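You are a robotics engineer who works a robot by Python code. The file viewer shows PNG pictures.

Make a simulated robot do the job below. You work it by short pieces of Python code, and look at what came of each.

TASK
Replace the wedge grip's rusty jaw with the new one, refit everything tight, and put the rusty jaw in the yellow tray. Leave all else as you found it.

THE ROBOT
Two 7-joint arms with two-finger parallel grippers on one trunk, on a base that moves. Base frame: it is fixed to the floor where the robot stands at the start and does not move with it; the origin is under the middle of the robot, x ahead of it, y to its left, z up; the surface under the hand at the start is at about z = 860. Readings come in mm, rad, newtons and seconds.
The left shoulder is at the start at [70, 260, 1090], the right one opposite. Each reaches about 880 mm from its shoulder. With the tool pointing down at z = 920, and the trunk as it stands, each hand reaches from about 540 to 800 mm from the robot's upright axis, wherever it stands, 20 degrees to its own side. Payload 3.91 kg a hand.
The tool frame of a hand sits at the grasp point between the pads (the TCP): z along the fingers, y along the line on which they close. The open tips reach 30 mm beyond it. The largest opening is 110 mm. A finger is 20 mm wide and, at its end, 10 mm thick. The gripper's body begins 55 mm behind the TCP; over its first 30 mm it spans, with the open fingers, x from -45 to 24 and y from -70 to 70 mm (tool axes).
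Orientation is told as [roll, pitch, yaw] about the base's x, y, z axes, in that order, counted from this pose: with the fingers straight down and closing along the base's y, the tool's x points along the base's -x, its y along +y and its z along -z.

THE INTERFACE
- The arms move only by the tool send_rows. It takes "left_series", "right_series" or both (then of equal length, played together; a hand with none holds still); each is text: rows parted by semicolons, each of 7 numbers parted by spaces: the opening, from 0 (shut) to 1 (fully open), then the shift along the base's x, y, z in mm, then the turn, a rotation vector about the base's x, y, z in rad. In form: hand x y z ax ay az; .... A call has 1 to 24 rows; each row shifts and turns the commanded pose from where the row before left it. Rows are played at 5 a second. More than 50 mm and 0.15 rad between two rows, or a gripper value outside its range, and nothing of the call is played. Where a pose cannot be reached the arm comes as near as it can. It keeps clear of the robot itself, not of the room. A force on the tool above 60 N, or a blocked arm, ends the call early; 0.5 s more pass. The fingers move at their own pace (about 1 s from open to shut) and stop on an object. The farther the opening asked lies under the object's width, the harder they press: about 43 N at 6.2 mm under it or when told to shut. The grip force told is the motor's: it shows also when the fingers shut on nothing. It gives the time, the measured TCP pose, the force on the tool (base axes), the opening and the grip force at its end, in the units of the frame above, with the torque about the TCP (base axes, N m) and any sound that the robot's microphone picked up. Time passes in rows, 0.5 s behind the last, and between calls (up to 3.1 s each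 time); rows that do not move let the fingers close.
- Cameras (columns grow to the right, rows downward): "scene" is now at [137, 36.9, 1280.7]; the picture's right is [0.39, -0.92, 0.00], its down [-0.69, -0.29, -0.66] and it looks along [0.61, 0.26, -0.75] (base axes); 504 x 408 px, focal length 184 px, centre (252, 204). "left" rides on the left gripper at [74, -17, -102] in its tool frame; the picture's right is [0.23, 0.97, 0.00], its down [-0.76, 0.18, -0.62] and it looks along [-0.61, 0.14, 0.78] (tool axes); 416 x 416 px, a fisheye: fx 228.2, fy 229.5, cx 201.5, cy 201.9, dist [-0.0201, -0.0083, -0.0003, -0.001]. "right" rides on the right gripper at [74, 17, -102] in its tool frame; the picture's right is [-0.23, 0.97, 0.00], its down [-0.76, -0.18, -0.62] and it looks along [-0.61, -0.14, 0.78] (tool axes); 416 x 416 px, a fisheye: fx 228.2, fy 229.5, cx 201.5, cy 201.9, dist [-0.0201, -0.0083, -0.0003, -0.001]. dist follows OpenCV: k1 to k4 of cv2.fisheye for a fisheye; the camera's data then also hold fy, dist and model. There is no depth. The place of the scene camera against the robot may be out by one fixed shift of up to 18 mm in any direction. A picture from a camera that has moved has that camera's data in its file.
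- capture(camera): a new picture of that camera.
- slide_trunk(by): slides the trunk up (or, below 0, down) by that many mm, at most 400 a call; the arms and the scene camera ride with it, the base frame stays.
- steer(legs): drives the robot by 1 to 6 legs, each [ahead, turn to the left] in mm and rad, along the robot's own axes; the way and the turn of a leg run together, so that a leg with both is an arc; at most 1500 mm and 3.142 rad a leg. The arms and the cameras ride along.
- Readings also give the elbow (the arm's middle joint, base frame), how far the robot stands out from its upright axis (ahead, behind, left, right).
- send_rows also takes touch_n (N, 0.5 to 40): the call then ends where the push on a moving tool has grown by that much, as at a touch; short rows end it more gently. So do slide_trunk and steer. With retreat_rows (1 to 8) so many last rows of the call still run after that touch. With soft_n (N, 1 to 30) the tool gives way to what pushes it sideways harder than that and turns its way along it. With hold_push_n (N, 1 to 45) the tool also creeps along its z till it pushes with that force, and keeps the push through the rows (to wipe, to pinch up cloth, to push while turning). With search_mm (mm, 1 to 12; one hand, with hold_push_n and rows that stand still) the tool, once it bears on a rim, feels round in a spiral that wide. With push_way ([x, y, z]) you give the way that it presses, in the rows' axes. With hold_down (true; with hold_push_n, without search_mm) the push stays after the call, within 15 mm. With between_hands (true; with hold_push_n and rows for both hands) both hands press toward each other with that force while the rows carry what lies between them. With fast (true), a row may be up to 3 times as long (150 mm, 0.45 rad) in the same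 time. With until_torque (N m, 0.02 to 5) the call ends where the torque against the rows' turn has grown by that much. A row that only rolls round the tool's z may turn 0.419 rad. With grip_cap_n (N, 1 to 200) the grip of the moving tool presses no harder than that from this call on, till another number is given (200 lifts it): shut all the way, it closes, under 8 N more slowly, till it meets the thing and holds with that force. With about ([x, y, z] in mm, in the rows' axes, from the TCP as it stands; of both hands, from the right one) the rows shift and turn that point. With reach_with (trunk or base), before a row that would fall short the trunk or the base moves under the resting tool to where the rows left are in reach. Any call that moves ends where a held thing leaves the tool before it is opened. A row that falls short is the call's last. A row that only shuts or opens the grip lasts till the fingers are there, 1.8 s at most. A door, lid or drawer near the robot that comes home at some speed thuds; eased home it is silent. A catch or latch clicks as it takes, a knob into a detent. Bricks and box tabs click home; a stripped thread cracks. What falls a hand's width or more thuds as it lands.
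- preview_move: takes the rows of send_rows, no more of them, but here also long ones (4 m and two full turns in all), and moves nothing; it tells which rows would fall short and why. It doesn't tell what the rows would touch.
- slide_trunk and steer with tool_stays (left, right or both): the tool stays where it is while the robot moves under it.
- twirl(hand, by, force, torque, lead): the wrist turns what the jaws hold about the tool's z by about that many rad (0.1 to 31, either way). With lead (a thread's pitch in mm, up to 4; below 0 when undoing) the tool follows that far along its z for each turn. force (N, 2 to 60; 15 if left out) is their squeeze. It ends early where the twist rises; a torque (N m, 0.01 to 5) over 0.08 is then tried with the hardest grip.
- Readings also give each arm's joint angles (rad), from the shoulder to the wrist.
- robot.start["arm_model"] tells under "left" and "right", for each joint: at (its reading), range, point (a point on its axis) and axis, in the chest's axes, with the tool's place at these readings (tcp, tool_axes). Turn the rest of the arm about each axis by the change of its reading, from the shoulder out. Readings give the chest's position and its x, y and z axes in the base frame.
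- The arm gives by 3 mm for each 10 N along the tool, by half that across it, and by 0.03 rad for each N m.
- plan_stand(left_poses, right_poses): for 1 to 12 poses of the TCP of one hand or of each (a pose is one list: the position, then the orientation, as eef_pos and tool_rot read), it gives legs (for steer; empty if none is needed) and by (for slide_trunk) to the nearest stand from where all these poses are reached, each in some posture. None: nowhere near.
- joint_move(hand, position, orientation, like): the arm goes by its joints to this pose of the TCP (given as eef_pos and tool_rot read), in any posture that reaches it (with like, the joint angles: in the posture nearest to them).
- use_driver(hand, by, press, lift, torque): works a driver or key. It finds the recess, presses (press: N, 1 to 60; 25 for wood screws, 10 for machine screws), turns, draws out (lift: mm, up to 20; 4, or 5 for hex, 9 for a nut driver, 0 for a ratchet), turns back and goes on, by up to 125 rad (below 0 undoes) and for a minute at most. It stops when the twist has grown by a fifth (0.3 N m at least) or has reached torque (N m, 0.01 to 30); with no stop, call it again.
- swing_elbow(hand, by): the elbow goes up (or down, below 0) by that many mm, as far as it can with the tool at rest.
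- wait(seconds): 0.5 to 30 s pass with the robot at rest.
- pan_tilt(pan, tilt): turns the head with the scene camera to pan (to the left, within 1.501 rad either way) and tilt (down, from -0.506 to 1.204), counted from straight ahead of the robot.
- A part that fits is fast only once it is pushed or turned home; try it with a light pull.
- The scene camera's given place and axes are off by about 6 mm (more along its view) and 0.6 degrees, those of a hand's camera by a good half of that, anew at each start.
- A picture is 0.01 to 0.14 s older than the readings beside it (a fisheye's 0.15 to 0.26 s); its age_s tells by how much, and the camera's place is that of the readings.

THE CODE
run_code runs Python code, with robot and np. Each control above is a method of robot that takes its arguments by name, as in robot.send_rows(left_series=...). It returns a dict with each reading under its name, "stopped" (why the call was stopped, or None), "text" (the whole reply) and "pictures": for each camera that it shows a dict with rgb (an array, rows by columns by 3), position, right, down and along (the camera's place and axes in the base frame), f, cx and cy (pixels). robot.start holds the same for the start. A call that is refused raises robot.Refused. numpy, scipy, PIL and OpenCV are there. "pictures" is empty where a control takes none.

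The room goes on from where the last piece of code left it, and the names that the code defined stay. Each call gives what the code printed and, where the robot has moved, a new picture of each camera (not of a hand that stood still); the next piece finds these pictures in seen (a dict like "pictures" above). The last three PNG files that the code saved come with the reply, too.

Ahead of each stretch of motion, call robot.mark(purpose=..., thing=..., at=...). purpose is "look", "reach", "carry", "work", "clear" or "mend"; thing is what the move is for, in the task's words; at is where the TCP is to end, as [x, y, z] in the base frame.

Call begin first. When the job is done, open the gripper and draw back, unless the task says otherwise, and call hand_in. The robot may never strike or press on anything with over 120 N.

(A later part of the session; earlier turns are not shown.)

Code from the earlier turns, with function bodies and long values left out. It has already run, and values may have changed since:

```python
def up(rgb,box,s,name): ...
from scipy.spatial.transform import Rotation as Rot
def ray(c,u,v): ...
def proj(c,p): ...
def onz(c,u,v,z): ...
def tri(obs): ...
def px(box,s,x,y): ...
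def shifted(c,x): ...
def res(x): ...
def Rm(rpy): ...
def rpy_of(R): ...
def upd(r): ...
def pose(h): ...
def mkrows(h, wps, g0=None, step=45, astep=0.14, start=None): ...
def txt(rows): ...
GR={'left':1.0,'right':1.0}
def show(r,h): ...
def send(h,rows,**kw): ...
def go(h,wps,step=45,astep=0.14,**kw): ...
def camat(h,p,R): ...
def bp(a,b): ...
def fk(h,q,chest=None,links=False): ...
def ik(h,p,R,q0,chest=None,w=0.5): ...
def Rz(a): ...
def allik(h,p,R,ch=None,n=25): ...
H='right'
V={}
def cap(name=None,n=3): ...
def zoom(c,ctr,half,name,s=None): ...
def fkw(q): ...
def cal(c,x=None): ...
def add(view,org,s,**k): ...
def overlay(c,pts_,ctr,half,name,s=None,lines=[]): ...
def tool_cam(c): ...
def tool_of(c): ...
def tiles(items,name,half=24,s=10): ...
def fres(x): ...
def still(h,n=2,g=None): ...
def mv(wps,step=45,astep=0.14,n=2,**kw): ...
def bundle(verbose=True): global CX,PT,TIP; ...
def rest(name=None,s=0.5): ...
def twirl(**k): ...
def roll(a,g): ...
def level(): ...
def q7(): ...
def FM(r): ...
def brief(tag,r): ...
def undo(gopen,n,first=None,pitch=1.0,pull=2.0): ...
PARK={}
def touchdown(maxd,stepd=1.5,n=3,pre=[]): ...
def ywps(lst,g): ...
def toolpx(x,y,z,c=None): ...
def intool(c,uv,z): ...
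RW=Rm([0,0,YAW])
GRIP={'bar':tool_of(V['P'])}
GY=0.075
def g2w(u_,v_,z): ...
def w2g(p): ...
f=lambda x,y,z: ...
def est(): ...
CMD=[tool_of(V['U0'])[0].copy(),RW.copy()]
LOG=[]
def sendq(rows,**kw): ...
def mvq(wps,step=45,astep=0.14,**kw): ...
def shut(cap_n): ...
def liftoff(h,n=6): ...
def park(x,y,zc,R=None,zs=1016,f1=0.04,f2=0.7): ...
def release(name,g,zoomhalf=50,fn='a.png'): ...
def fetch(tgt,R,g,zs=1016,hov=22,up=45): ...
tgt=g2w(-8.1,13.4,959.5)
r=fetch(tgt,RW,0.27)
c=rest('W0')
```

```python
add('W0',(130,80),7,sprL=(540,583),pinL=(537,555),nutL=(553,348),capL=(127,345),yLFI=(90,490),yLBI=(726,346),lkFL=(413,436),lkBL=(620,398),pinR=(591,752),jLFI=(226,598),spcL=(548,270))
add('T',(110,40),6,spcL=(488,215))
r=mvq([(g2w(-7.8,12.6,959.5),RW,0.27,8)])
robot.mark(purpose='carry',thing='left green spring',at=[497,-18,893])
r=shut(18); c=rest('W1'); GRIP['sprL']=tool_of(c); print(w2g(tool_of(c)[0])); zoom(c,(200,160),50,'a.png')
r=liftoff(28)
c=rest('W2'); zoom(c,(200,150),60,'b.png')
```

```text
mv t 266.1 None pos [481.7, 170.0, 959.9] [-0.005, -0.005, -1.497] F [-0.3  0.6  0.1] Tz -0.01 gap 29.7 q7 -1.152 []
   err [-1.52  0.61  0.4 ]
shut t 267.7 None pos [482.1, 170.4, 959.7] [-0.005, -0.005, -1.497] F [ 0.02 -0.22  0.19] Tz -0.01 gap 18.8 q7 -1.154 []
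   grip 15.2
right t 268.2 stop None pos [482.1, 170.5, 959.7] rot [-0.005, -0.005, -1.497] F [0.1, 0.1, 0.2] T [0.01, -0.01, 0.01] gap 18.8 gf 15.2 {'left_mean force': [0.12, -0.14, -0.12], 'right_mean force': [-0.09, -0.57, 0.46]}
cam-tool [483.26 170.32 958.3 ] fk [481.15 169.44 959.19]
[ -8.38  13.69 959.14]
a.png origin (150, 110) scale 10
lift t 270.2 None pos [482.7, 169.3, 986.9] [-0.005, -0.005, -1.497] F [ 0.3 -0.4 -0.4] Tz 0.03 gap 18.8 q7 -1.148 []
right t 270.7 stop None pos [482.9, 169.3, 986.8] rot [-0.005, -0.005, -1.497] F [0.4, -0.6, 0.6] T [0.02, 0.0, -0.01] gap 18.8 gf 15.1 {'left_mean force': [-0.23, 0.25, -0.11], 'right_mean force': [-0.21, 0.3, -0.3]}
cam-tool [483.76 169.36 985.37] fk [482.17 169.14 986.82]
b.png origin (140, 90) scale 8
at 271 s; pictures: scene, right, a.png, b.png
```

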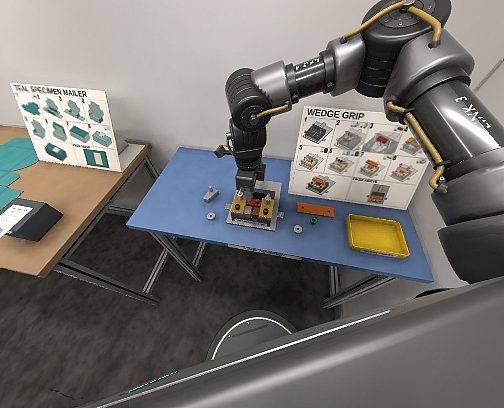

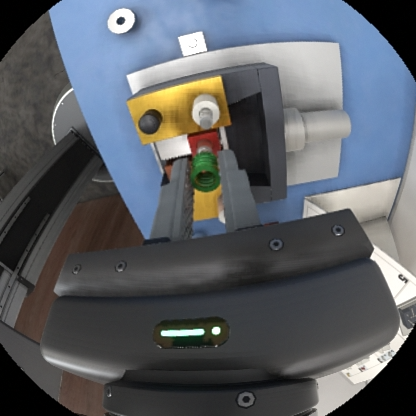

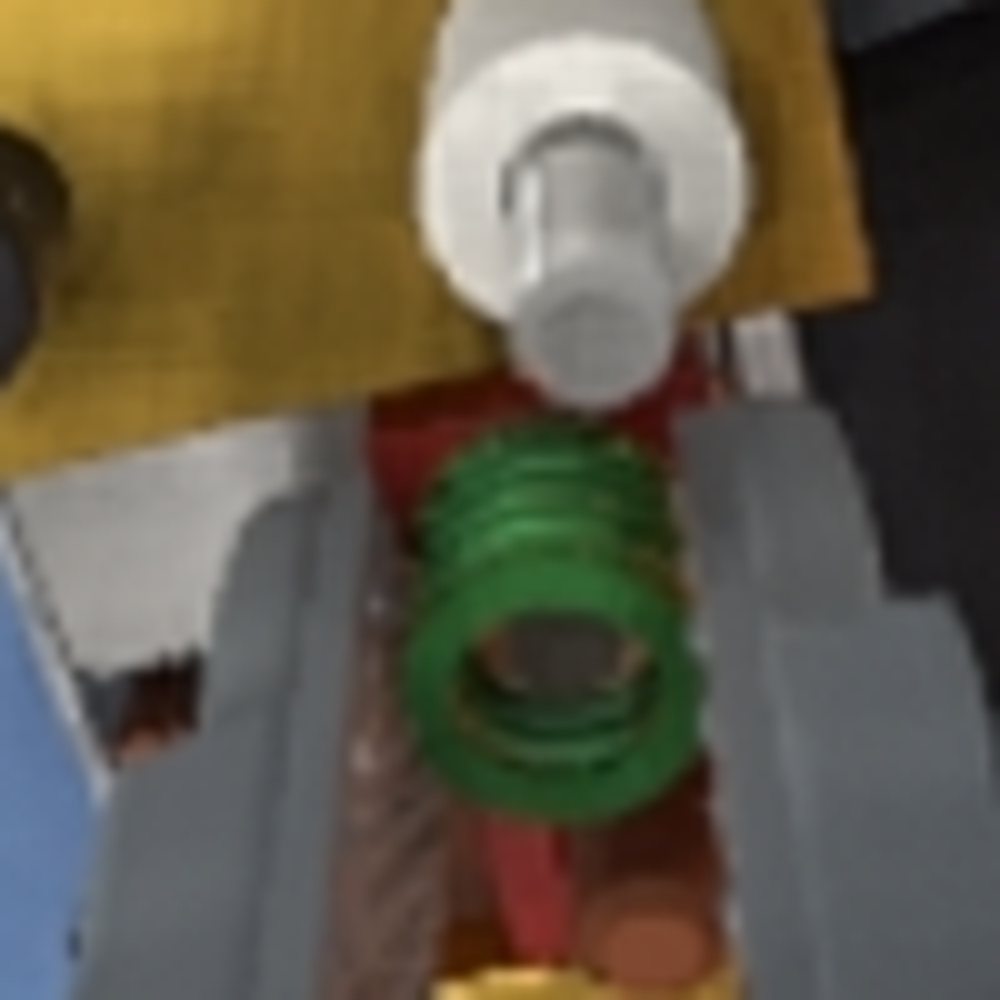

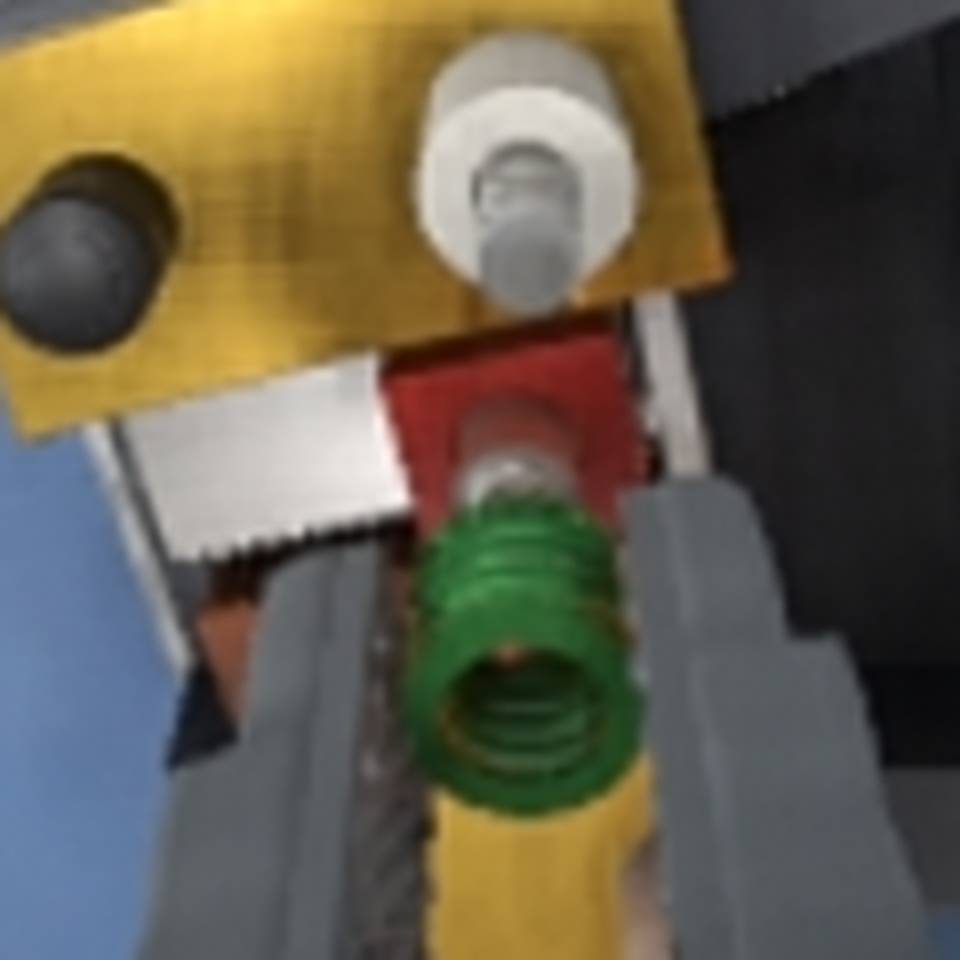

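```python
r=park(497,-18,893)
if r['stopped']:
    robot.mark(purpose='clear',thing='left green spring',at=[497,-18,940])
    c=release('sprL',0.27)
    tgt=g2w(0,-45.3,960)
    robot.mark(purpose='reach',thing='right spacer',at=list(tgt))
    r=fetch(tgt,RW,0.27,hov=40)
    c=rest('X0'); print(w2g(tool_of(c)[0])); overlay(c,[PT[k] for k in PT],(200,110),90,'b.png')
```

```text
mv t 273.1 None pos [496.0, -16.8, 897.5] [-0.003, -0.001, -1.499] F [ 0.1 -0.7 -0.4] Tz -0.03 gap 18.8 q7 -1.258 []
   err [-1.   1.2 -1.5]
touch t 274.6 stopped in row 5 (right hand): the force on the tool changed by as much as was asked; the commanded pose now lies on the row's line, as far along as the tool got pos [494.5, -17.1, 892.3] [-0.003, -0.001, -1.499] F [-0.2 -0.8 -0.3] Tz 0.03 gap 18.8 q7 -1.267 []
right t 275.9 stop None pos [494.6, -17.0, 892.2] rot [-0.003, -0.001, -1.499] F [-0.2, 1.0, 0.0] T [-0.03, -0.04, 0.0] gap 29.6 gf 0.0 {'left_mean force': [0.25, 0.12, -0.23], 'right_mean force': [-0.33, 0.16, -0.47]}
cam-tool [494.96 -16.39 892.78] fk [495.54 -17.95 892.74]
a.png origin (154, 120) scale 10
mv t 277.8 None pos [492.5, 114.1, 1000.5] [-0.003, -0.002, -1.499] F [ 0.1  0.8 -0.8] Tz 0.0 gap 29.6 q7 -1.129 []
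   err [-2.84  1.86  0.5 ]
right t 278.3 stop None pos [492.6, 113.7, 1000.7] rot [-0.003, -0.001, -1.499] F [0.7, -0.1, 0.1] T [-0.03, -0.01, -0.01] gap 29.6 gf 0.1 {'left_mean force': [0.11, -0.18, -0.09], 'right_mean force': [0.01, -0.2, 0.22]}
cam-tool [ 492.99  114.2  1000.33] fk [ 491.38  114.02 1001.11]
[  -2.45  -43.45 1000.55]
b.png origin (110, 20) scale 5
at 278 s; pictures: scene, right, a.png, b.png
```

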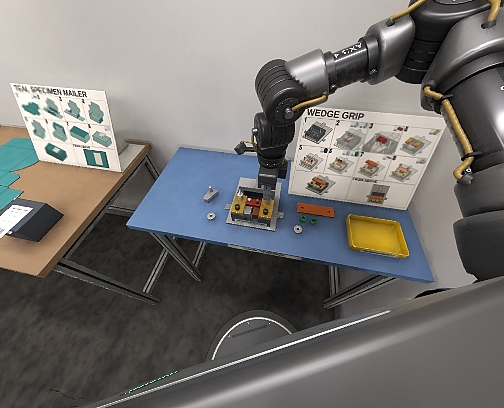

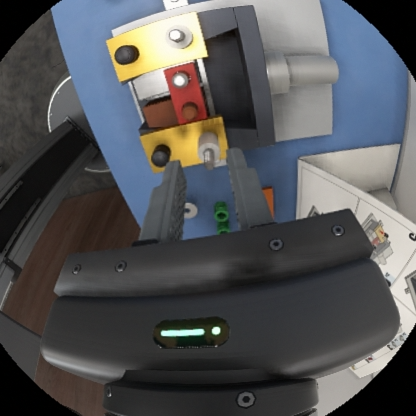

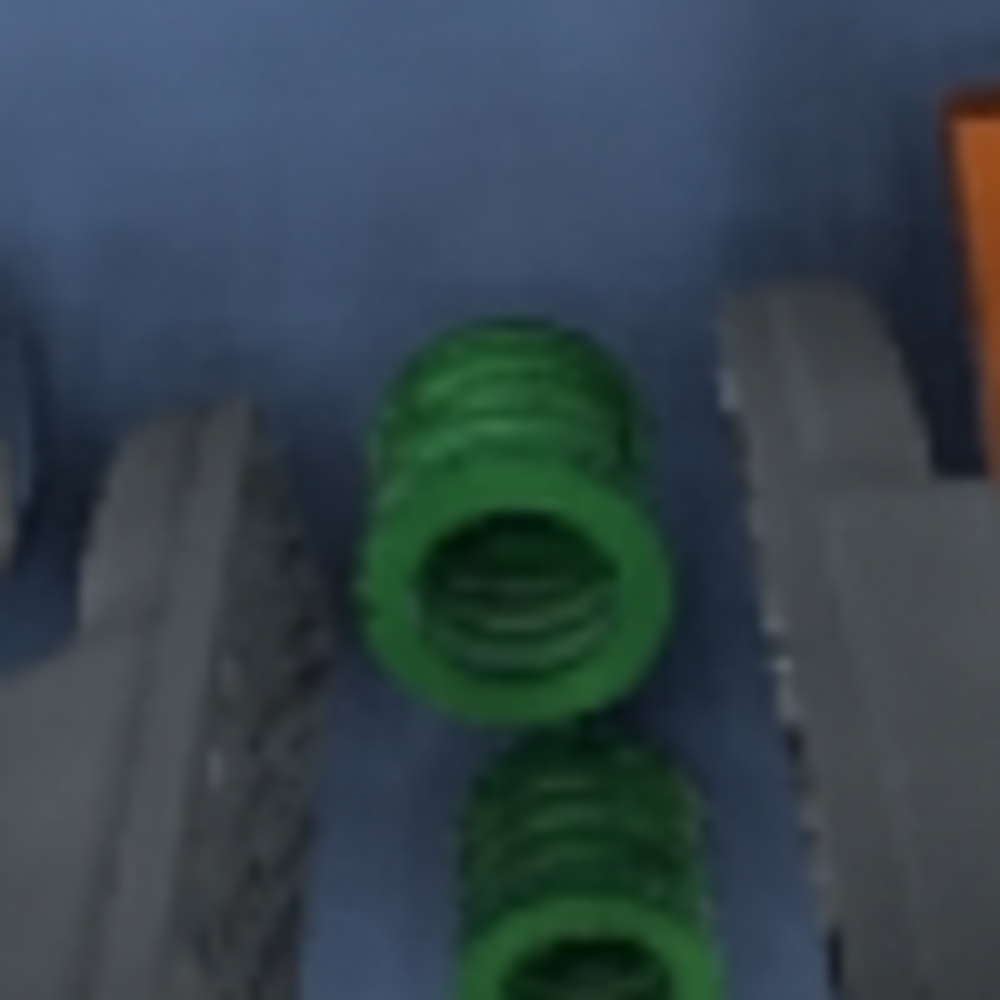

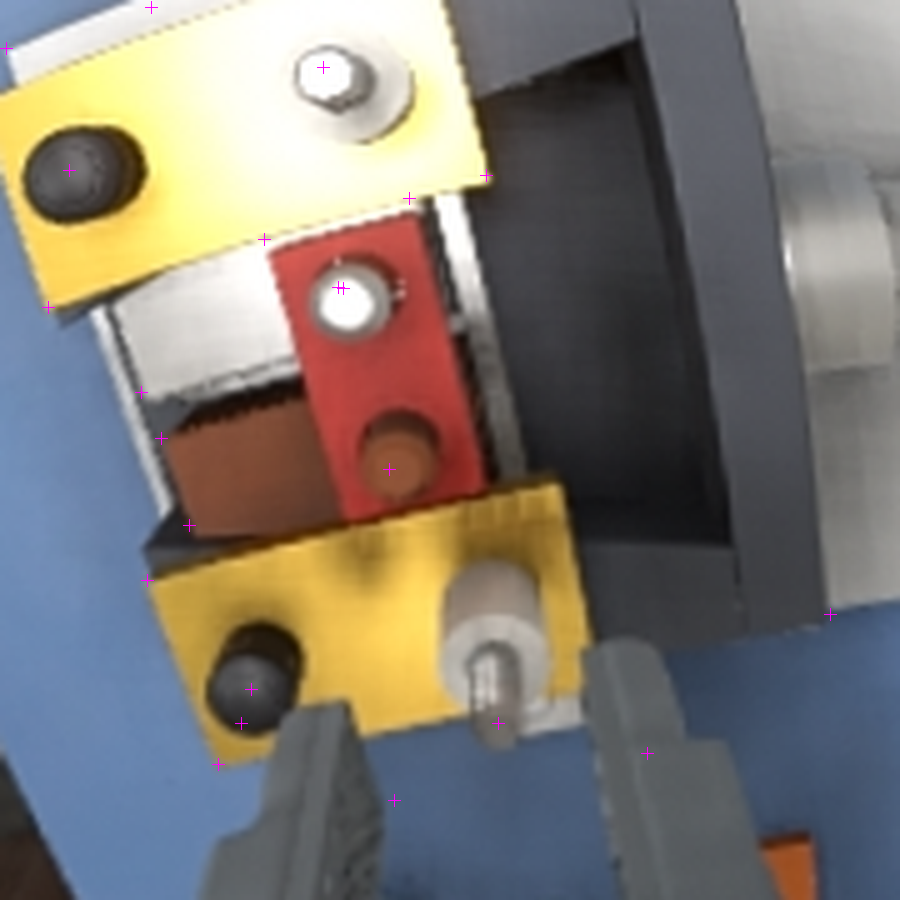

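```python
add('X0',(110,20),5,nutL=(324,76),nutR=(498,727),capL=(70,178),capR=(247,692),yLFI=(53,313),yLBI=(490,183),yRFI=(150,583),yRFO=(221,769),yRBI=(562,485),lkFL=(270,252),lkBL=(416,212),pinL=(346,305),pinR=(397,467),jLFI=(145,401),jRFI=(165,440),jRFO=(197,536),bodyBR=(830,622))
add('T',(110,40),6,yRBI=(716,640))
CMD[0]=CMD[0]+[-1.3,1.2,0]
tgt=g2w(0.8,-45.6,958)
r=mvq([(tgt+[0,0,25],RW,0.27,10),(tgt,RW,0.27,8)])
robot.mark(purpose='carry',thing='right spacer',at=[497,18,896])
r=shut(18); c=rest('X1'); GRIP['spc']=tool_of(c); print(w2g(tool_of(c)[0])); zoom(c,(200,160),50,'a.png')
if np.abs(FM(r)).max()<10:
    r=liftoff(52)
    c=rest('X2'); zoom(c,(200,150),60,'b.png')
```

```text
mv t 279.8 None pos [496.7, 110.2, 957.8] [-0.003, -0.002, -1.499] F [-1.2  0.8  0.5] Tz 0.05 gap 29.6 q7 -1.159 []
   err [ 0.54 -1.8  -0.2 ]
shut t 281.4 None pos [495.4, 110.8, 958.5] [-0.007, 0.0, -1.495] F [-1.5  -0.38  0.07] Tz 0.02 gap 16.8 q7 -1.162 []
   grip 15.9
right t 281.9 stop None pos [495.4, 110.8, 958.5] rot [-0.007, 0.0, -1.495] F [-2.2, -0.8, 0.4] T [-0.01, 0.0, 0.0] gap 16.8 gf 15.6 {'left_mean force': [0.02, 0.42, -0.04], 'right_mean force': [-2.81, -0.99, 0.04]}
cam-tool [494.9  112.04 958.84] fk [494.45 111.66 958.56]
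[ -0.21 -46.23 958.64]
a.png origin (150, 110) scale 10
lift t 285.1 None pos [496.6, 112.0, 1012.5] [-0.006, -0.001, -1.496] F [ 0.6  0.2 -0.4] Tz -0.01 gap 16.8 q7 -1.148 []
right t 285.6 stop None pos [496.6, 112.0, 1012.2] rot [-0.006, -0.001, -1.496] F [-0.4, -0.6, -0.2] T [0.01, 0.03, -0.02] gap 16.8 gf 15.8 {'left_mean force': [-0.1, 0.15, 0.15], 'right_mean force': [0.18, 0.09, 0.05]}
cam-tool [ 495.99  112.4  1011.32] fk [ 495.35  111.81 1011.6 ]
b.png origin (140, 90) scale 8
at 286 s; pictures: scene, right, a.png, b.png
```

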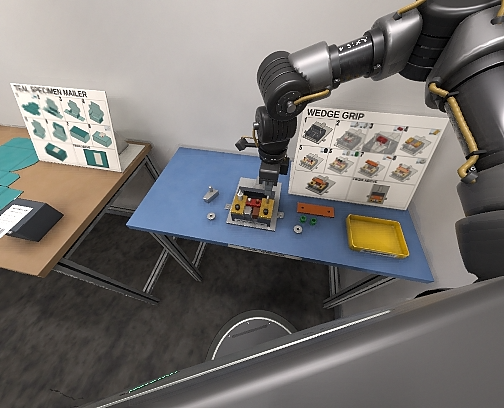

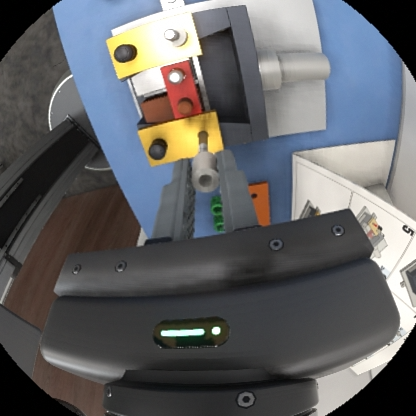

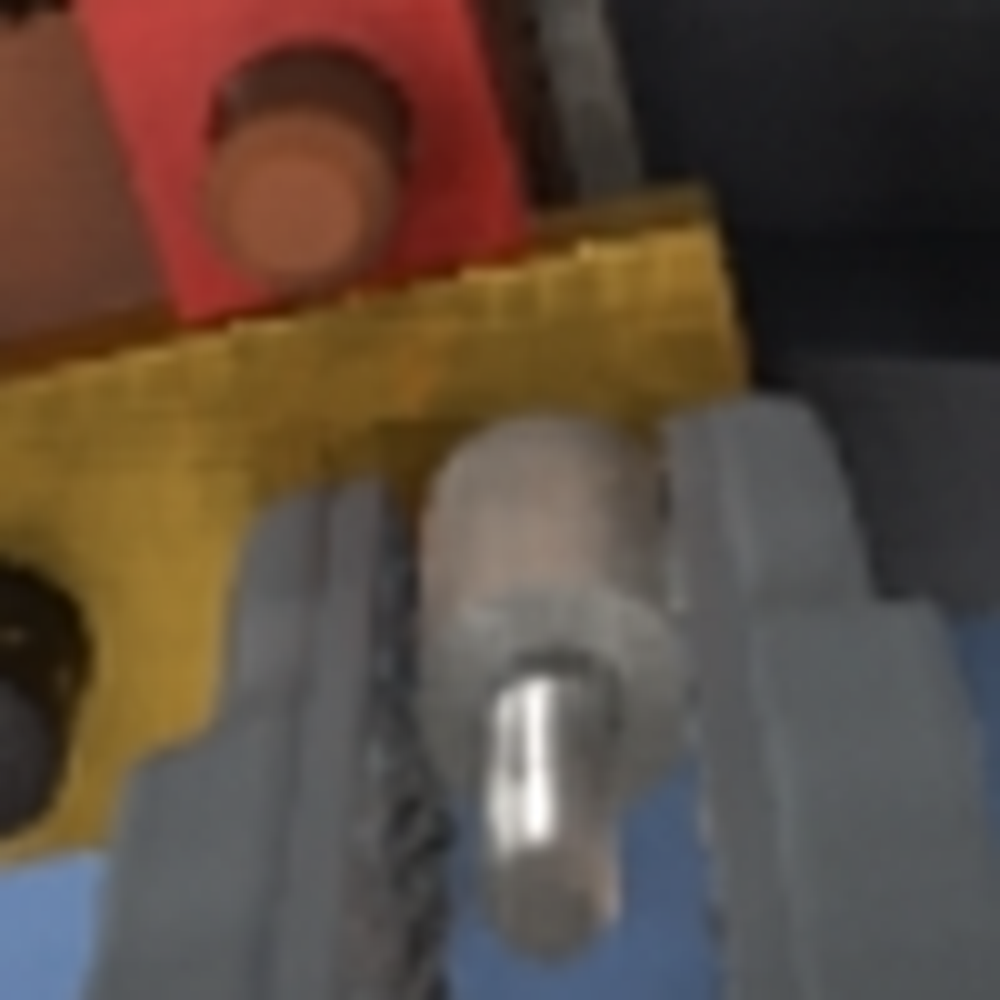

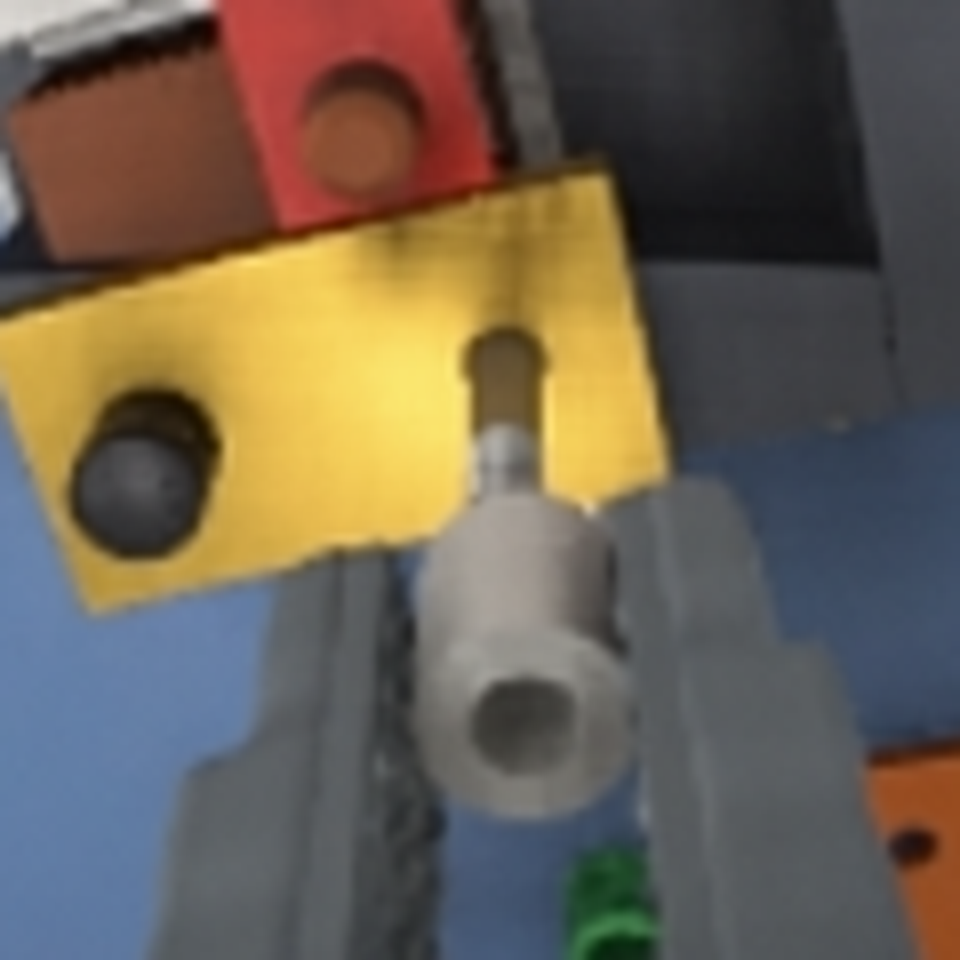

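```python
r=park(497,18,895,zs=1014,f1=0.2)
if r['stopped']:
    robot.mark(purpose='clear',thing='right spacer',at=[497,18,940])
    c=release('spc',0.26)
    s=bundle(False); GO=np.r_[((PT['nutL']+PT['nutR'])/2)[:2],0]
    for k in ['capL','capR','sprL','sprR','pinL','pinR','lkFL','lkBL','jLFI','jRFI','jRFO','yRFI','yRFO','yRBI','yLFI','yLBI','nutR','spcL']: print(k,w2g(PT[k]))
```

```text
mv t 287.9 None pos [497.4, 16.8, 901.7] [-0.006, -0.001, -1.496] F [ 0.9  0.4 -0.1] Tz -0.01 gap 16.8 q7 -1.222 []
   err [ 0.4 -1.2  0.7]
touch t 289.9 stopped in row 7 (right hand): the force on the tool changed by as much as was asked; the commanded pose now lies on the row's line, as far along as the tool got pos [495.9, 17.7, 895.7] [-0.006, -0.001, -1.496] F [-0.1 -0.7  0.4] Tz -0.02 gap 16.8 q7 -1.23 []
right t 291.3 stop None pos [496.0, 17.8, 895.6] rot [-0.006, -0.001, -1.496] F [-0.2, 0.1, -0.2] T [-0.04, 0.01, -0.01] gap 28.0 gf 0.1 {'left_mean force': [-0.21, 0.03, 0.28], 'right_mean force': [-0.15, -0.16, -0.2]}
cam-tool [496.46  18.29 894.18] fk [496.04  16.97 895.95]
a.png origin (154, 120) scale 10
mount [ 0.43 -2.21 -2.13] [ 0.06  0.14 -0.05] tip [ 9.62 30.07] sd [0.37 0.3  0.55] rms 0.7020380257737976
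0 [ 1.5   2.58 -1.2 ] [-0.06 -0.02 -0.08]
A [-0.5   0.51 -0.84] [ 0.29 -0.33  0.11]
B2 [ 0.1  -0.04 -0.29] [ 0.04 -0.01  0.02]
C [-0.74 -0.48  0.34] [ 0.01 -0.01  0.01]
D [ 0.41 -0.68  0.27] [-0.02  0.    0.02]
G [ 0.64 -1.21 -0.15] [-0.01  0.02 -0.02]
J [-0.16 -0.15 -0.18] [-0.    0.01 -0.01]
K [-0.17  0.1   0.11] [ 0.01  0.01 -0.01]
M [-0.36 -0.07  0.08] [-0.02 -0.03  0.09]
O [-0.15  0.52 -0.11] [-0.02  0.01 -0.02]
P [-0.09 -0.19  0.13] [ 0.02 -0.04 -0.01]
T [ 0.23  0.51 -0.12] [ 0.04 -0.01 -0.02]
U0 [-0.3   0.97 -0.  ] [-0.01  0.01  0.02]
W0 [ 0.08 -0.51  0.02] [-0.   -0.02 -0.02]
X0 [0.04 0.89 0.24] [0.04 0.05 0.  ]
res A barBL [ 0.34 -0.82]
res A yRFO [-0.3  -0.75]
res B2 nutR [ 0.01 -0.93]
res B2 barBL [-0.01  0.94]
res C barFL [-0.98  0.36]
res G barBR [-0.01 -0.95]
res K barFR [ 0.74 -0.34]
res G capL [-0.76  0.83]
res M capL [-0.29 -1.  ]
res M jPin [0.2  0.82]
res O barBL [ 0.18 -0.77]
res T yLFI [-0.28 -0.79]
res X0 capR [1.12 0.18]
capL [-42.04  45.43 936.06]
capR [-41.9  -45.77 934.14]
sprL [ -7.59  14.74 946.59]
sprR [ -7.93 -12.53 944.22]
pinL [ -8.11  13.52 938.24]
pinR [ -7.78 -13.06 936.4 ]
lkFL [-19.35  23.69 924.37]
lkBL [  3.61  24.11 926.57]
jLFI [-48.75   4.82 915.17]
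jRFI [-48.2   -3.33 914.35]
jRFO [-48.35 -21.58 915.18]
yRFI [-56.86 -25.78 922.2 ]
yRFO [-57.22 -65.11 921.8 ]
yRBI [ 15.91 -25.98 922.05]
yLFI [-57.08  25.6  921.87]
yLBI [ 15.58  25.78 922.42]
nutR [  0.02 -45.3  964.83]
spcL [ -0.01  45.63 945.87]
at 291 s; pictures: scene, right, a.png
```

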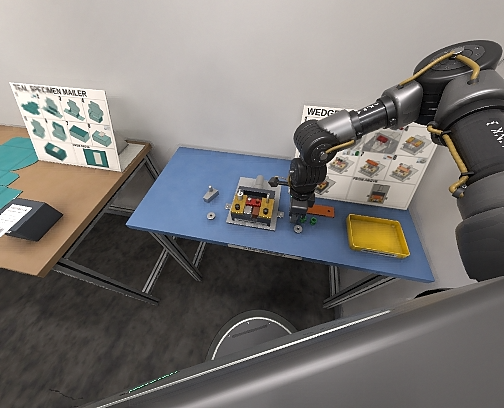

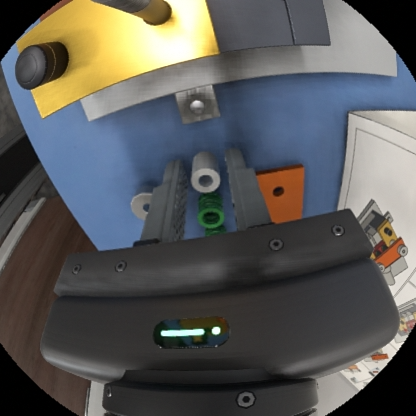

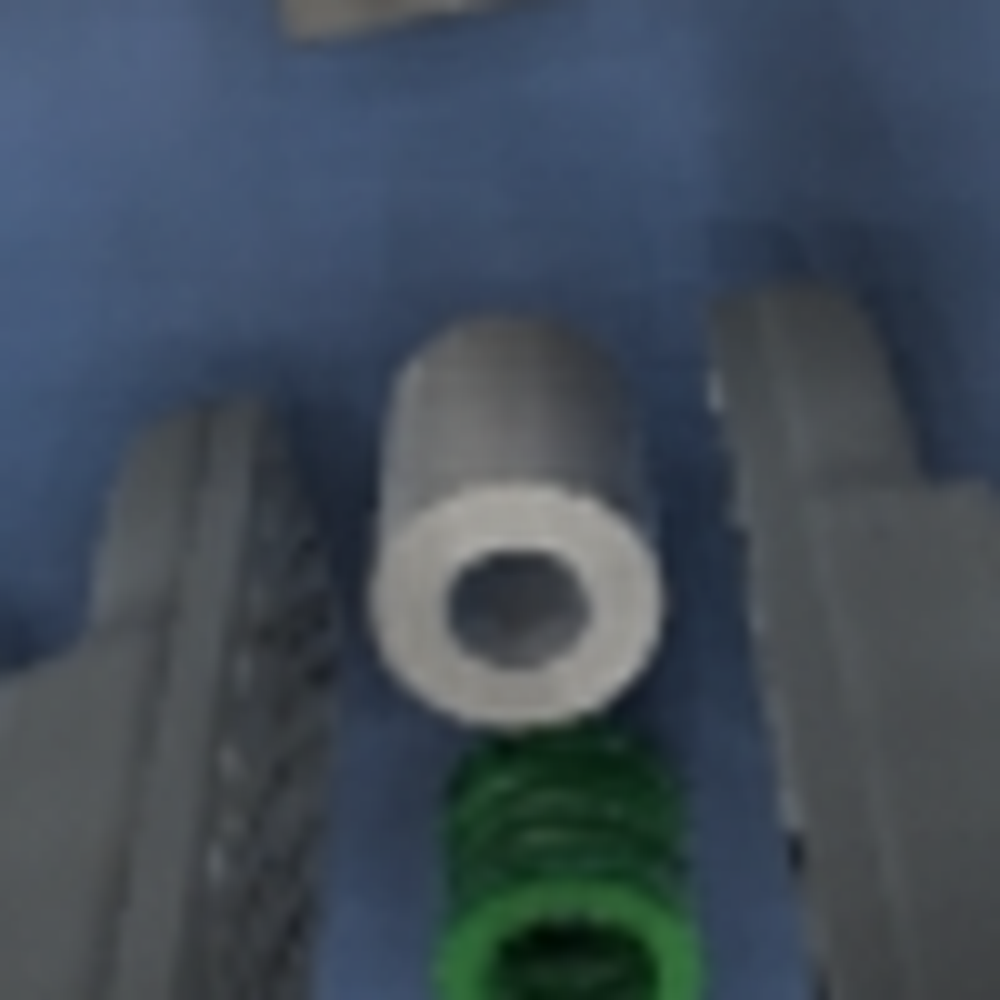

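```python
tgt=g2w(-41.9,-45.4,955)
robot.mark(purpose='reach',thing='right black cap nut',at=list(tgt))
r=mvq(ywps([(CMD[0]+[0,0,45],-1.64),([485,40,1000],-2.5),([458,95,1012],-3.8),(tgt+[0,0,45],-4.45),(tgt+[0,0,18],-4.72)],0.24),astep=0.148)
c=rest('Y0'); print(w2g(tool_of(c)[0])); overlay(c,[PT[k] for k in PT],(190,150),80,'a.png')
```

```text
mv t 296.5 None pos [453.6, 107.1, 971.9] [-0.007, -0.001, 1.558] F [ 0.6 -0.4 -0.3] Tz -0.01 gap 27.0 q7 2.234 []
   err [ 0.07 -1.9  -1.1 ]
right t 297.0 stop None pos [453.6, 107.1, 972.1] rot [-0.008, -0.002, 1.561] F [-0.2, -0.1, 0.1] T [-0.02, 0.01, -0.01] gap 27.0 gf 0.1 {'left_mean force': [-0.03, -0.07, 0.17], 'right_mean force': [-0.26, -0.36, 0.33]}
cam-tool [455.13 108.02 971.49] fk [453.63 107.08 973.86]
[-41.33 -46.98 971.86]
a.png origin (110, 70) scale 6
at 297 s; pictures: scene, right, a.png
```

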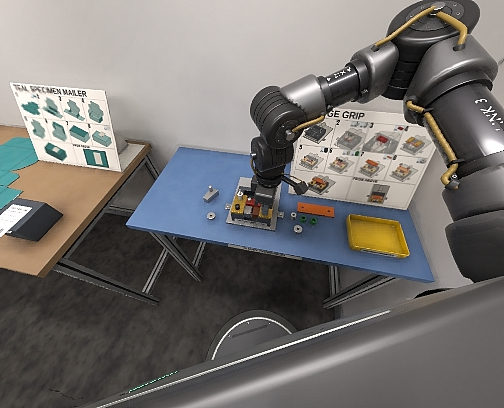

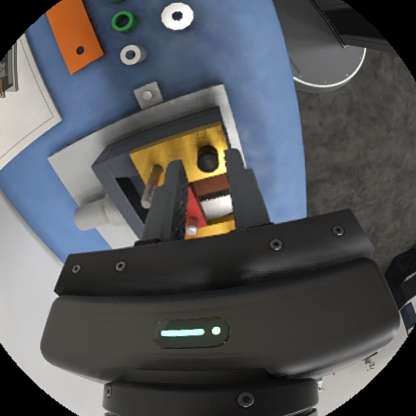

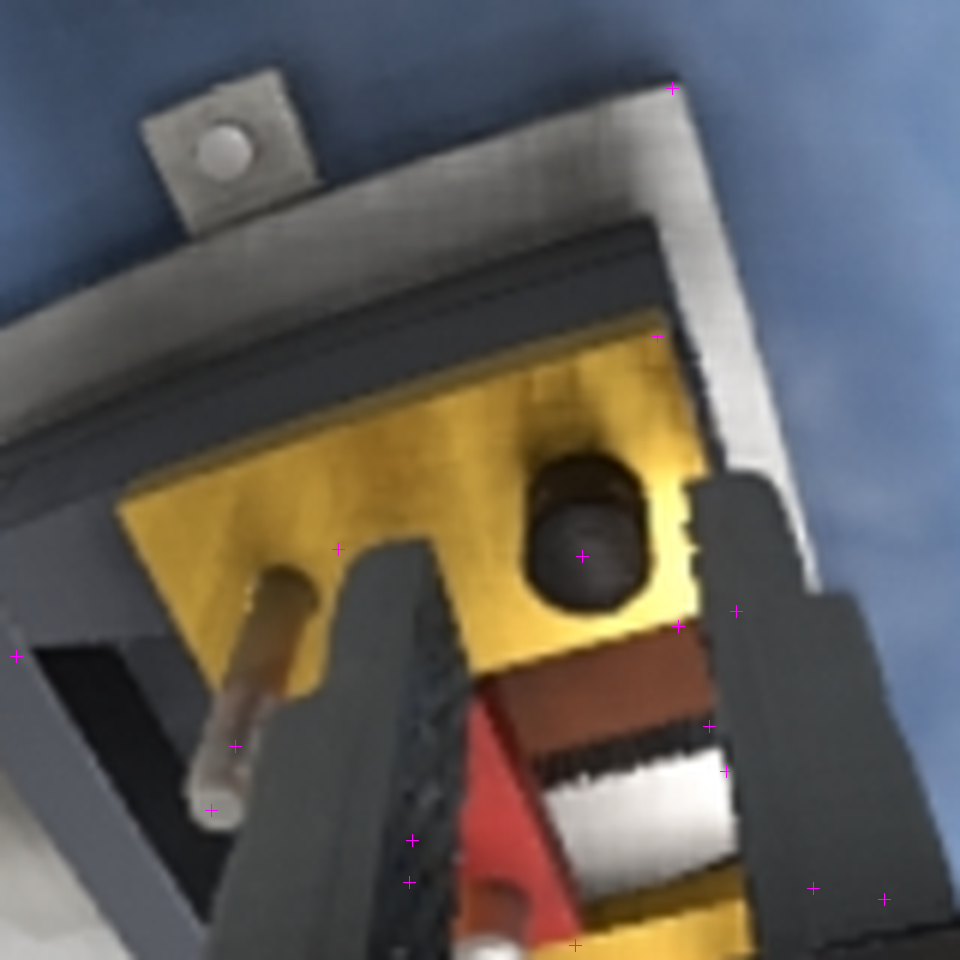

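```python
add('Y0',(110,70),6,capR=(588,558),nutR=(215,808),plateFR=(681,80),yRFO=(665,330),yRBO=(120,513))
robot.mark(purpose='work',thing='right black cap nut',at=list(tgt))
r=mvq([(tgt+[-0.5,1.3,0.3],Rm([0,0,-5.05]),0.24,6)])
r=shut(200); c=rest('Y1'); GRIP['cap']=tool_of(c); print(w2g(tool_of(c)[0])); overlay(c,[PT['capR']],(204,170),40,'a.png')
```

```text
mv t 298.0 None pos [452.1, 109.4, 954.2] [-0.008, -0.001, 1.229] F [-0.3 -0.3  1. ] Tz -0.01 gap 27.0 q7 2.557 []
   err [-0.93 -0.9  -1.1 ]
shut t 299.1 None pos [452.7, 109.9, 954.4] [-0.008, 0.0, 1.226] F [ 1.31 -0.56  0.68] Tz 0.03 gap 14.3 q7 2.555 []
   grip 42.5
right t 299.6 stop None pos [452.7, 109.9, 954.4] rot [-0.008, 0.0, 1.226] F [2.7, 0.1, 1.1] T [-0.02, -0.02, 0.05] gap 14.3 gf 42.6 {'left_mean force': [0.01, -0.36, 0.25], 'right_mean force': [2.08, -0.34, 1.0]}
cam-tool [454.17 111.19 954.09] fk [452.69 108.77 955.72]
[-42.03 -43.97 954.28]
a.png origin (164, 130) scale 12
at 300 s; pictures: scene, right, a.png
```

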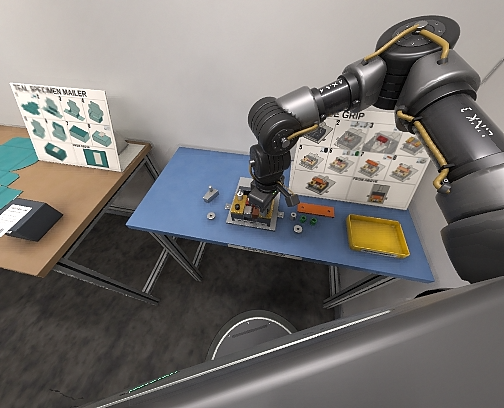

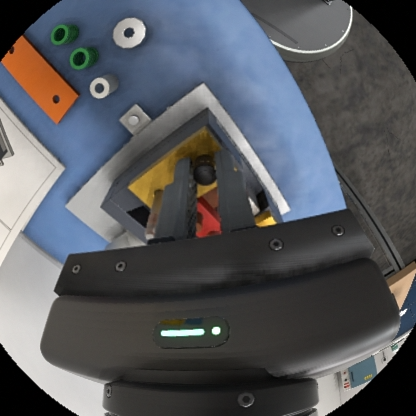

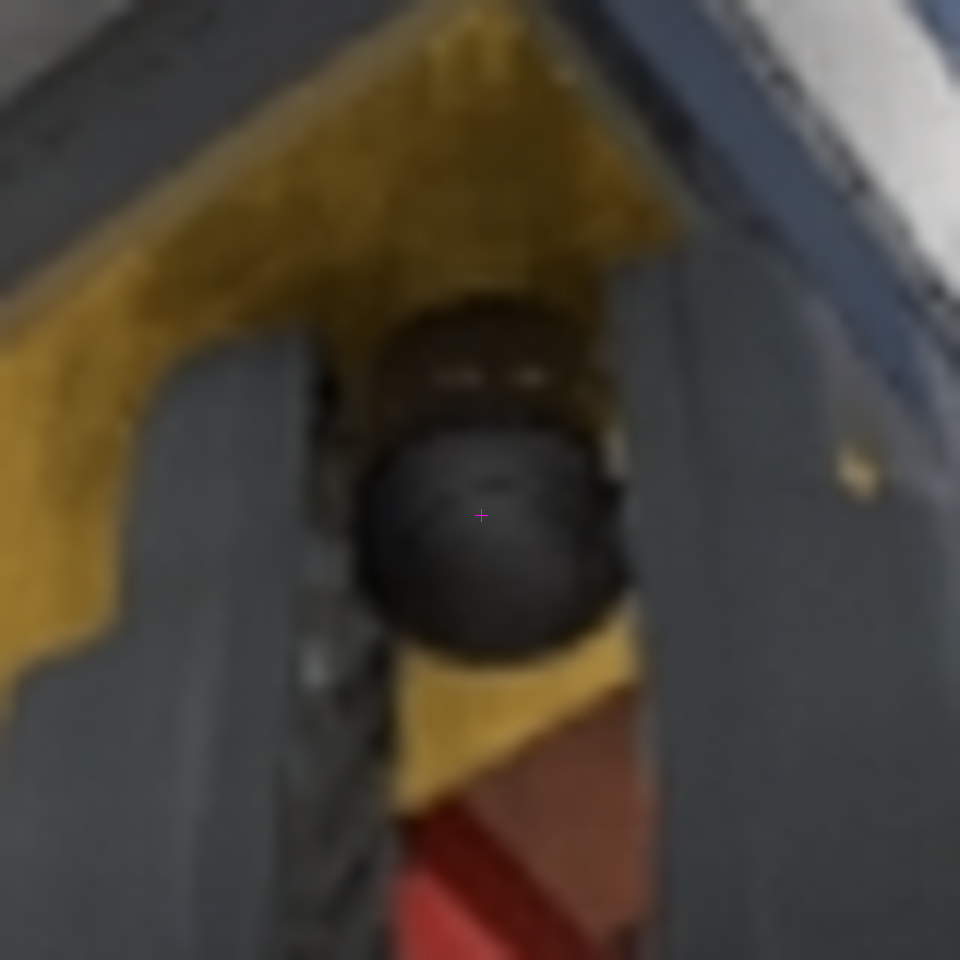

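```python
for i in range(3):
    r=sendq([[0,0,0,0,0,0,0.06]]); print(r['right_wrist_torque'],r['right_tool_rot'][2],r['right_finger_gap'],r['right_wrist_force'])
if abs(r['right_wrist_torque'][2])<0.35:
    r=sendq([[0,0.3,-0.3,3.5,0,0,0]]+roll(-(q7()+2.6),0)+still(H,3,0)); brief(' turn',r)
    c=rest('Y2'); overlay(c,[PT['capR']],(204,170),40,'a.png')
```

```text
[0.02, -0.05, -0.02] 1.287 14.3 [2.3, -0.2, 0.7]
[-0.04, 0.05, -0.04] 1.348 14.3 [1.1, -0.7, 0.6]
[0.03, 0.1, -0.03] 1.41 14.3 [0.1, 3.0, 0.2]
 turn t 304.8 None pos [453.8, 109.2, 958.0] [-0.006, -0.006, 0.1] F [ 1.45 -2.1  -0.24] Tz -0.01 gap 14.3 q7 -2.552 []
right t 305.3 stop None pos [453.8, 109.2, 958.0] rot [-0.005, -0.005, 0.099] F [1.5, -2.3, -0.2] T [-0.08, -0.01, 0.04] gap 14.3 gf 42.9 {'left_mean force': [0.45, 0.29, -0.01], 'right_mean force': [0.93, -1.99, 0.09]}
cam-tool [453.68 109.95 956.89] fk [453.76 109.12 958.1 ]
a.png origin (164, 130) scale 12
at 305 s; pictures: scene, right, a.png
```

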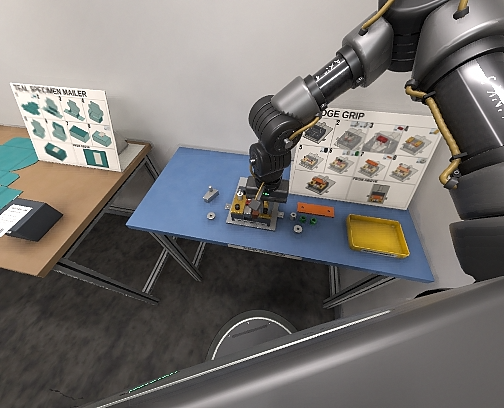

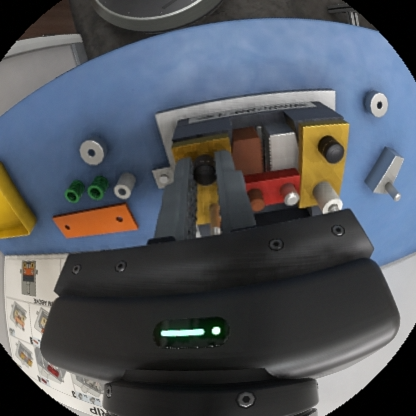

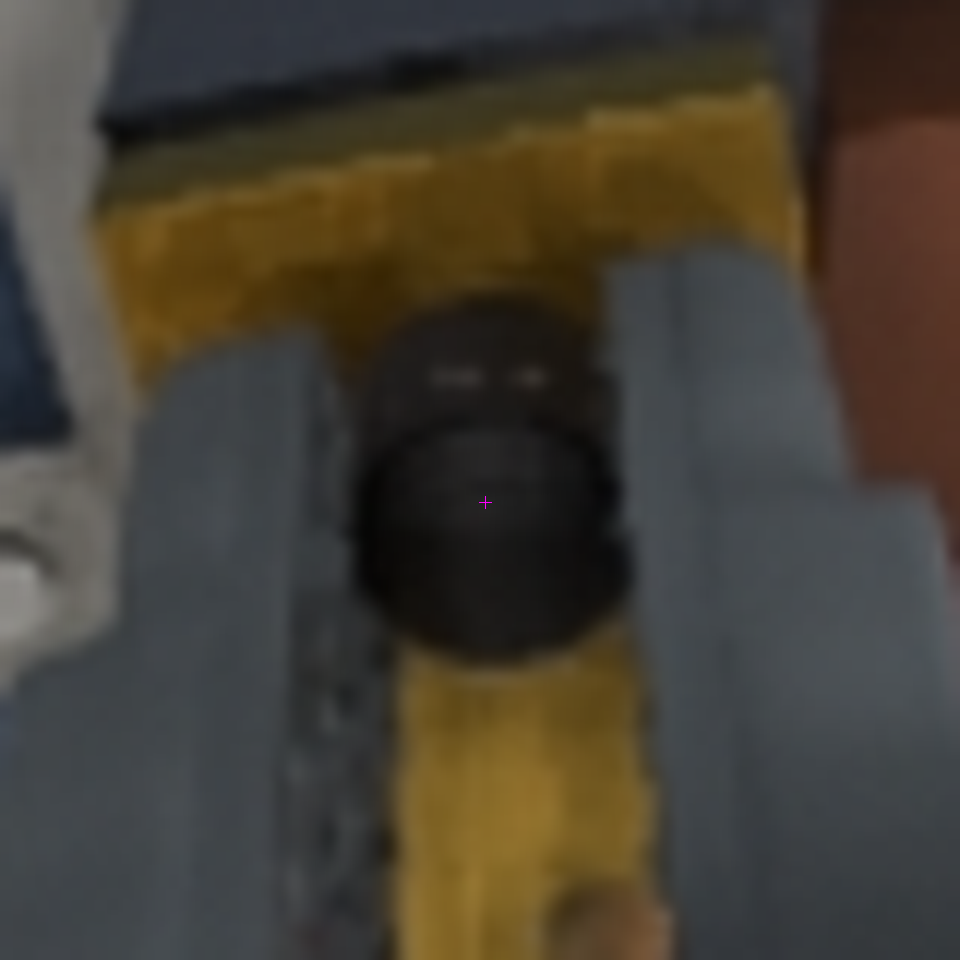

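```python
robot.mark(purpose='carry',thing='right black cap',at=[452,-62,892])
for i in range(3):
    r=sendq([[0,0,0,1.5,0,0,0]]*2+still(H,2,0),touch_n=8); brief('lift',r)
    if r['stopped']: break
c=rest('Y3'); overlay(c,[PT['capR']],(204,160),50,'a.png')
```

```text
lift t 306.3 None pos [452.5, 109.4, 961.5] [-0.003, -0.005, 0.099] F [ 1.06 -0.76  0.42] Tz 0.0 gap 14.3 q7 -2.546 []
lift t 307.3 None pos [452.9, 111.1, 962.8] [-0.004, -0.003, 0.098] F [ 0.01  0.56 -0.39] Tz 0.0 gap 14.3 q7 -2.545 []
lift t 308.3 None pos [453.6, 109.4, 967.1] [-0.004, -0.004, 0.098] F [-0.22  0.1   0.13] Tz 0.0 gap 14.3 q7 -2.546 []
right t 308.8 stop None pos [453.6, 109.3, 967.1] rot [-0.004, -0.004, 0.098] F [0.1, -0.1, -0.2] T [0.03, 0.03, -0.01] gap 14.3 gf 43.2 {'left_mean force': [0.09, 0.15, 0.13], 'right_mean force': [0.51, -0.23, 0.24]}
cam-tool [454.6  109.23 967.17] fk [453.97 109.04 967.31]
a.png origin (154, 110) scale 10
at 309 s; pictures: scene, right, a.png
```

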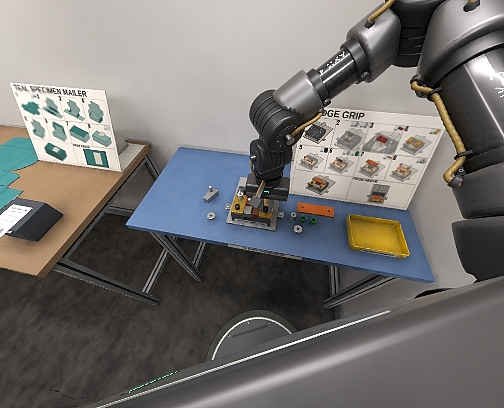

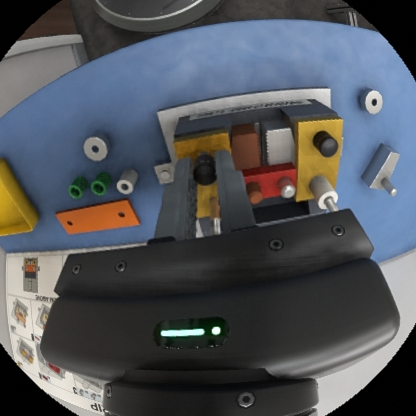

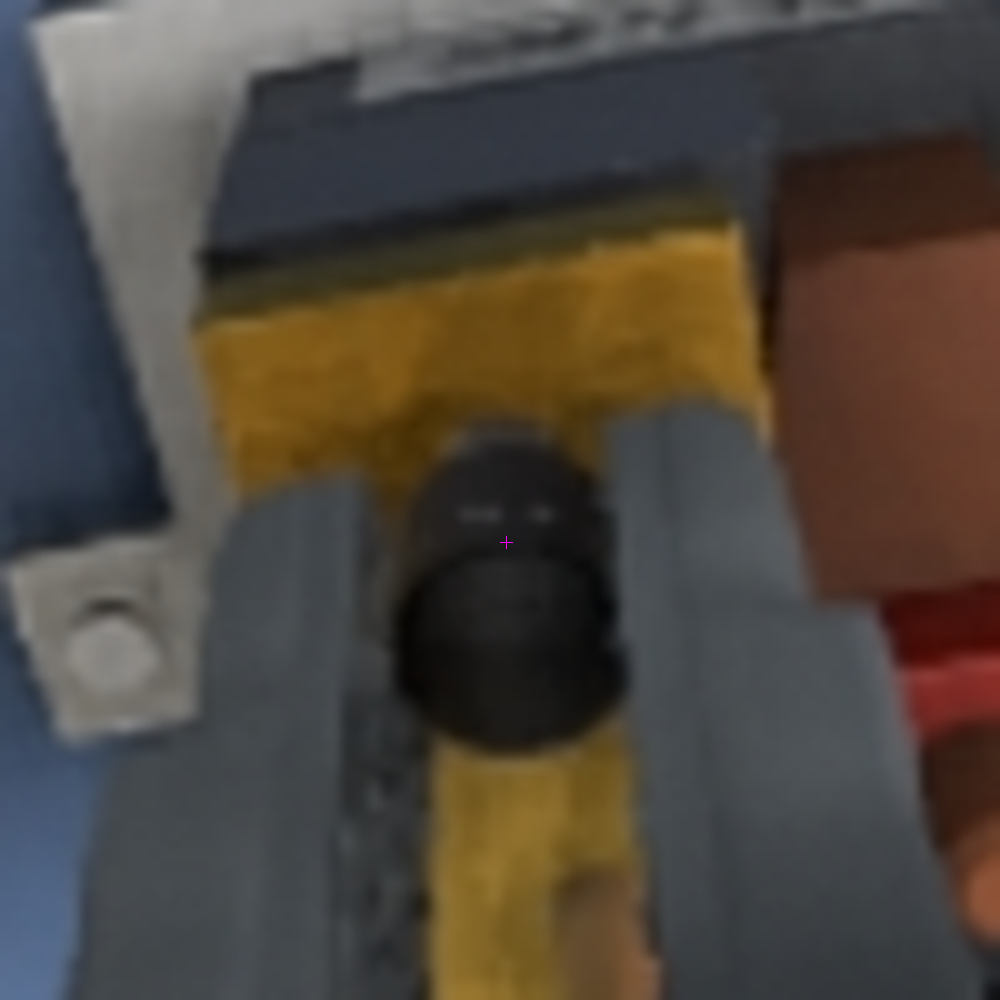

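```python
STD=('left_','right_','t:','trunk','robot x','stands','chest','head','right joints allow')
def brief(tag,r): print(tag,'t',r['t'],(r['stopped'] or '')[:60],'pos',r['right_eef_pos'],r['right_tool_rot'],'F',FM(r),'T',r['right_wrist_torque'],'gap',r['right_finger_gap'],'q7',q7(),[l for l in r['text'].split('\n') if l and not l.startswith(STD) and l!=r['stopped']])
RP=Rm([0,0,GY])
r=park(450,-63,892,R=RP,zs=1000,f1=0.15)
if r['stopped']:
    robot.mark(purpose='clear',thing='right black cap',at=[450,-63,940])
    c=release('cap',0.24)
```

```text
mv t 311.3  pos [450.5, -65.0, 897.3] [-0.008, -0.004, 0.071] F [-0.3  0.6  1.9] T [0.0, 0.03, -0.02] gap 14.3 q7 -2.684 []
   err [ 0.5 -2.  -0.7]
touch t 313.2 stopped in row 7 (right hand): the force on the tool changed pos [450.1, -63.1, 890.1] [-0.005, -0.005, 0.071] F [0.1 0.  0.4] T [0.02, -0.01, 0.04] gap 14.3 q7 -2.695 []
right t 314.4 stop None pos [449.9, -63.0, 890.8] rot [-0.005, -0.004, 0.071] F [0.0, 0.1, 1.3] T [-0.01, -0.01, 0.01] gap 26.2 gf 0.0 {'left_mean force': [-0.08, -0.19, -0.29], 'right_mean force': [-0.12, -0.64, 0.36]}
cam-tool [450.13 -62.68 890.15] fk [450.13 -62.31 890.26]
a.png origin (154, 120) scale 10
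at 314 s; pictures: scene, right, a.png
```

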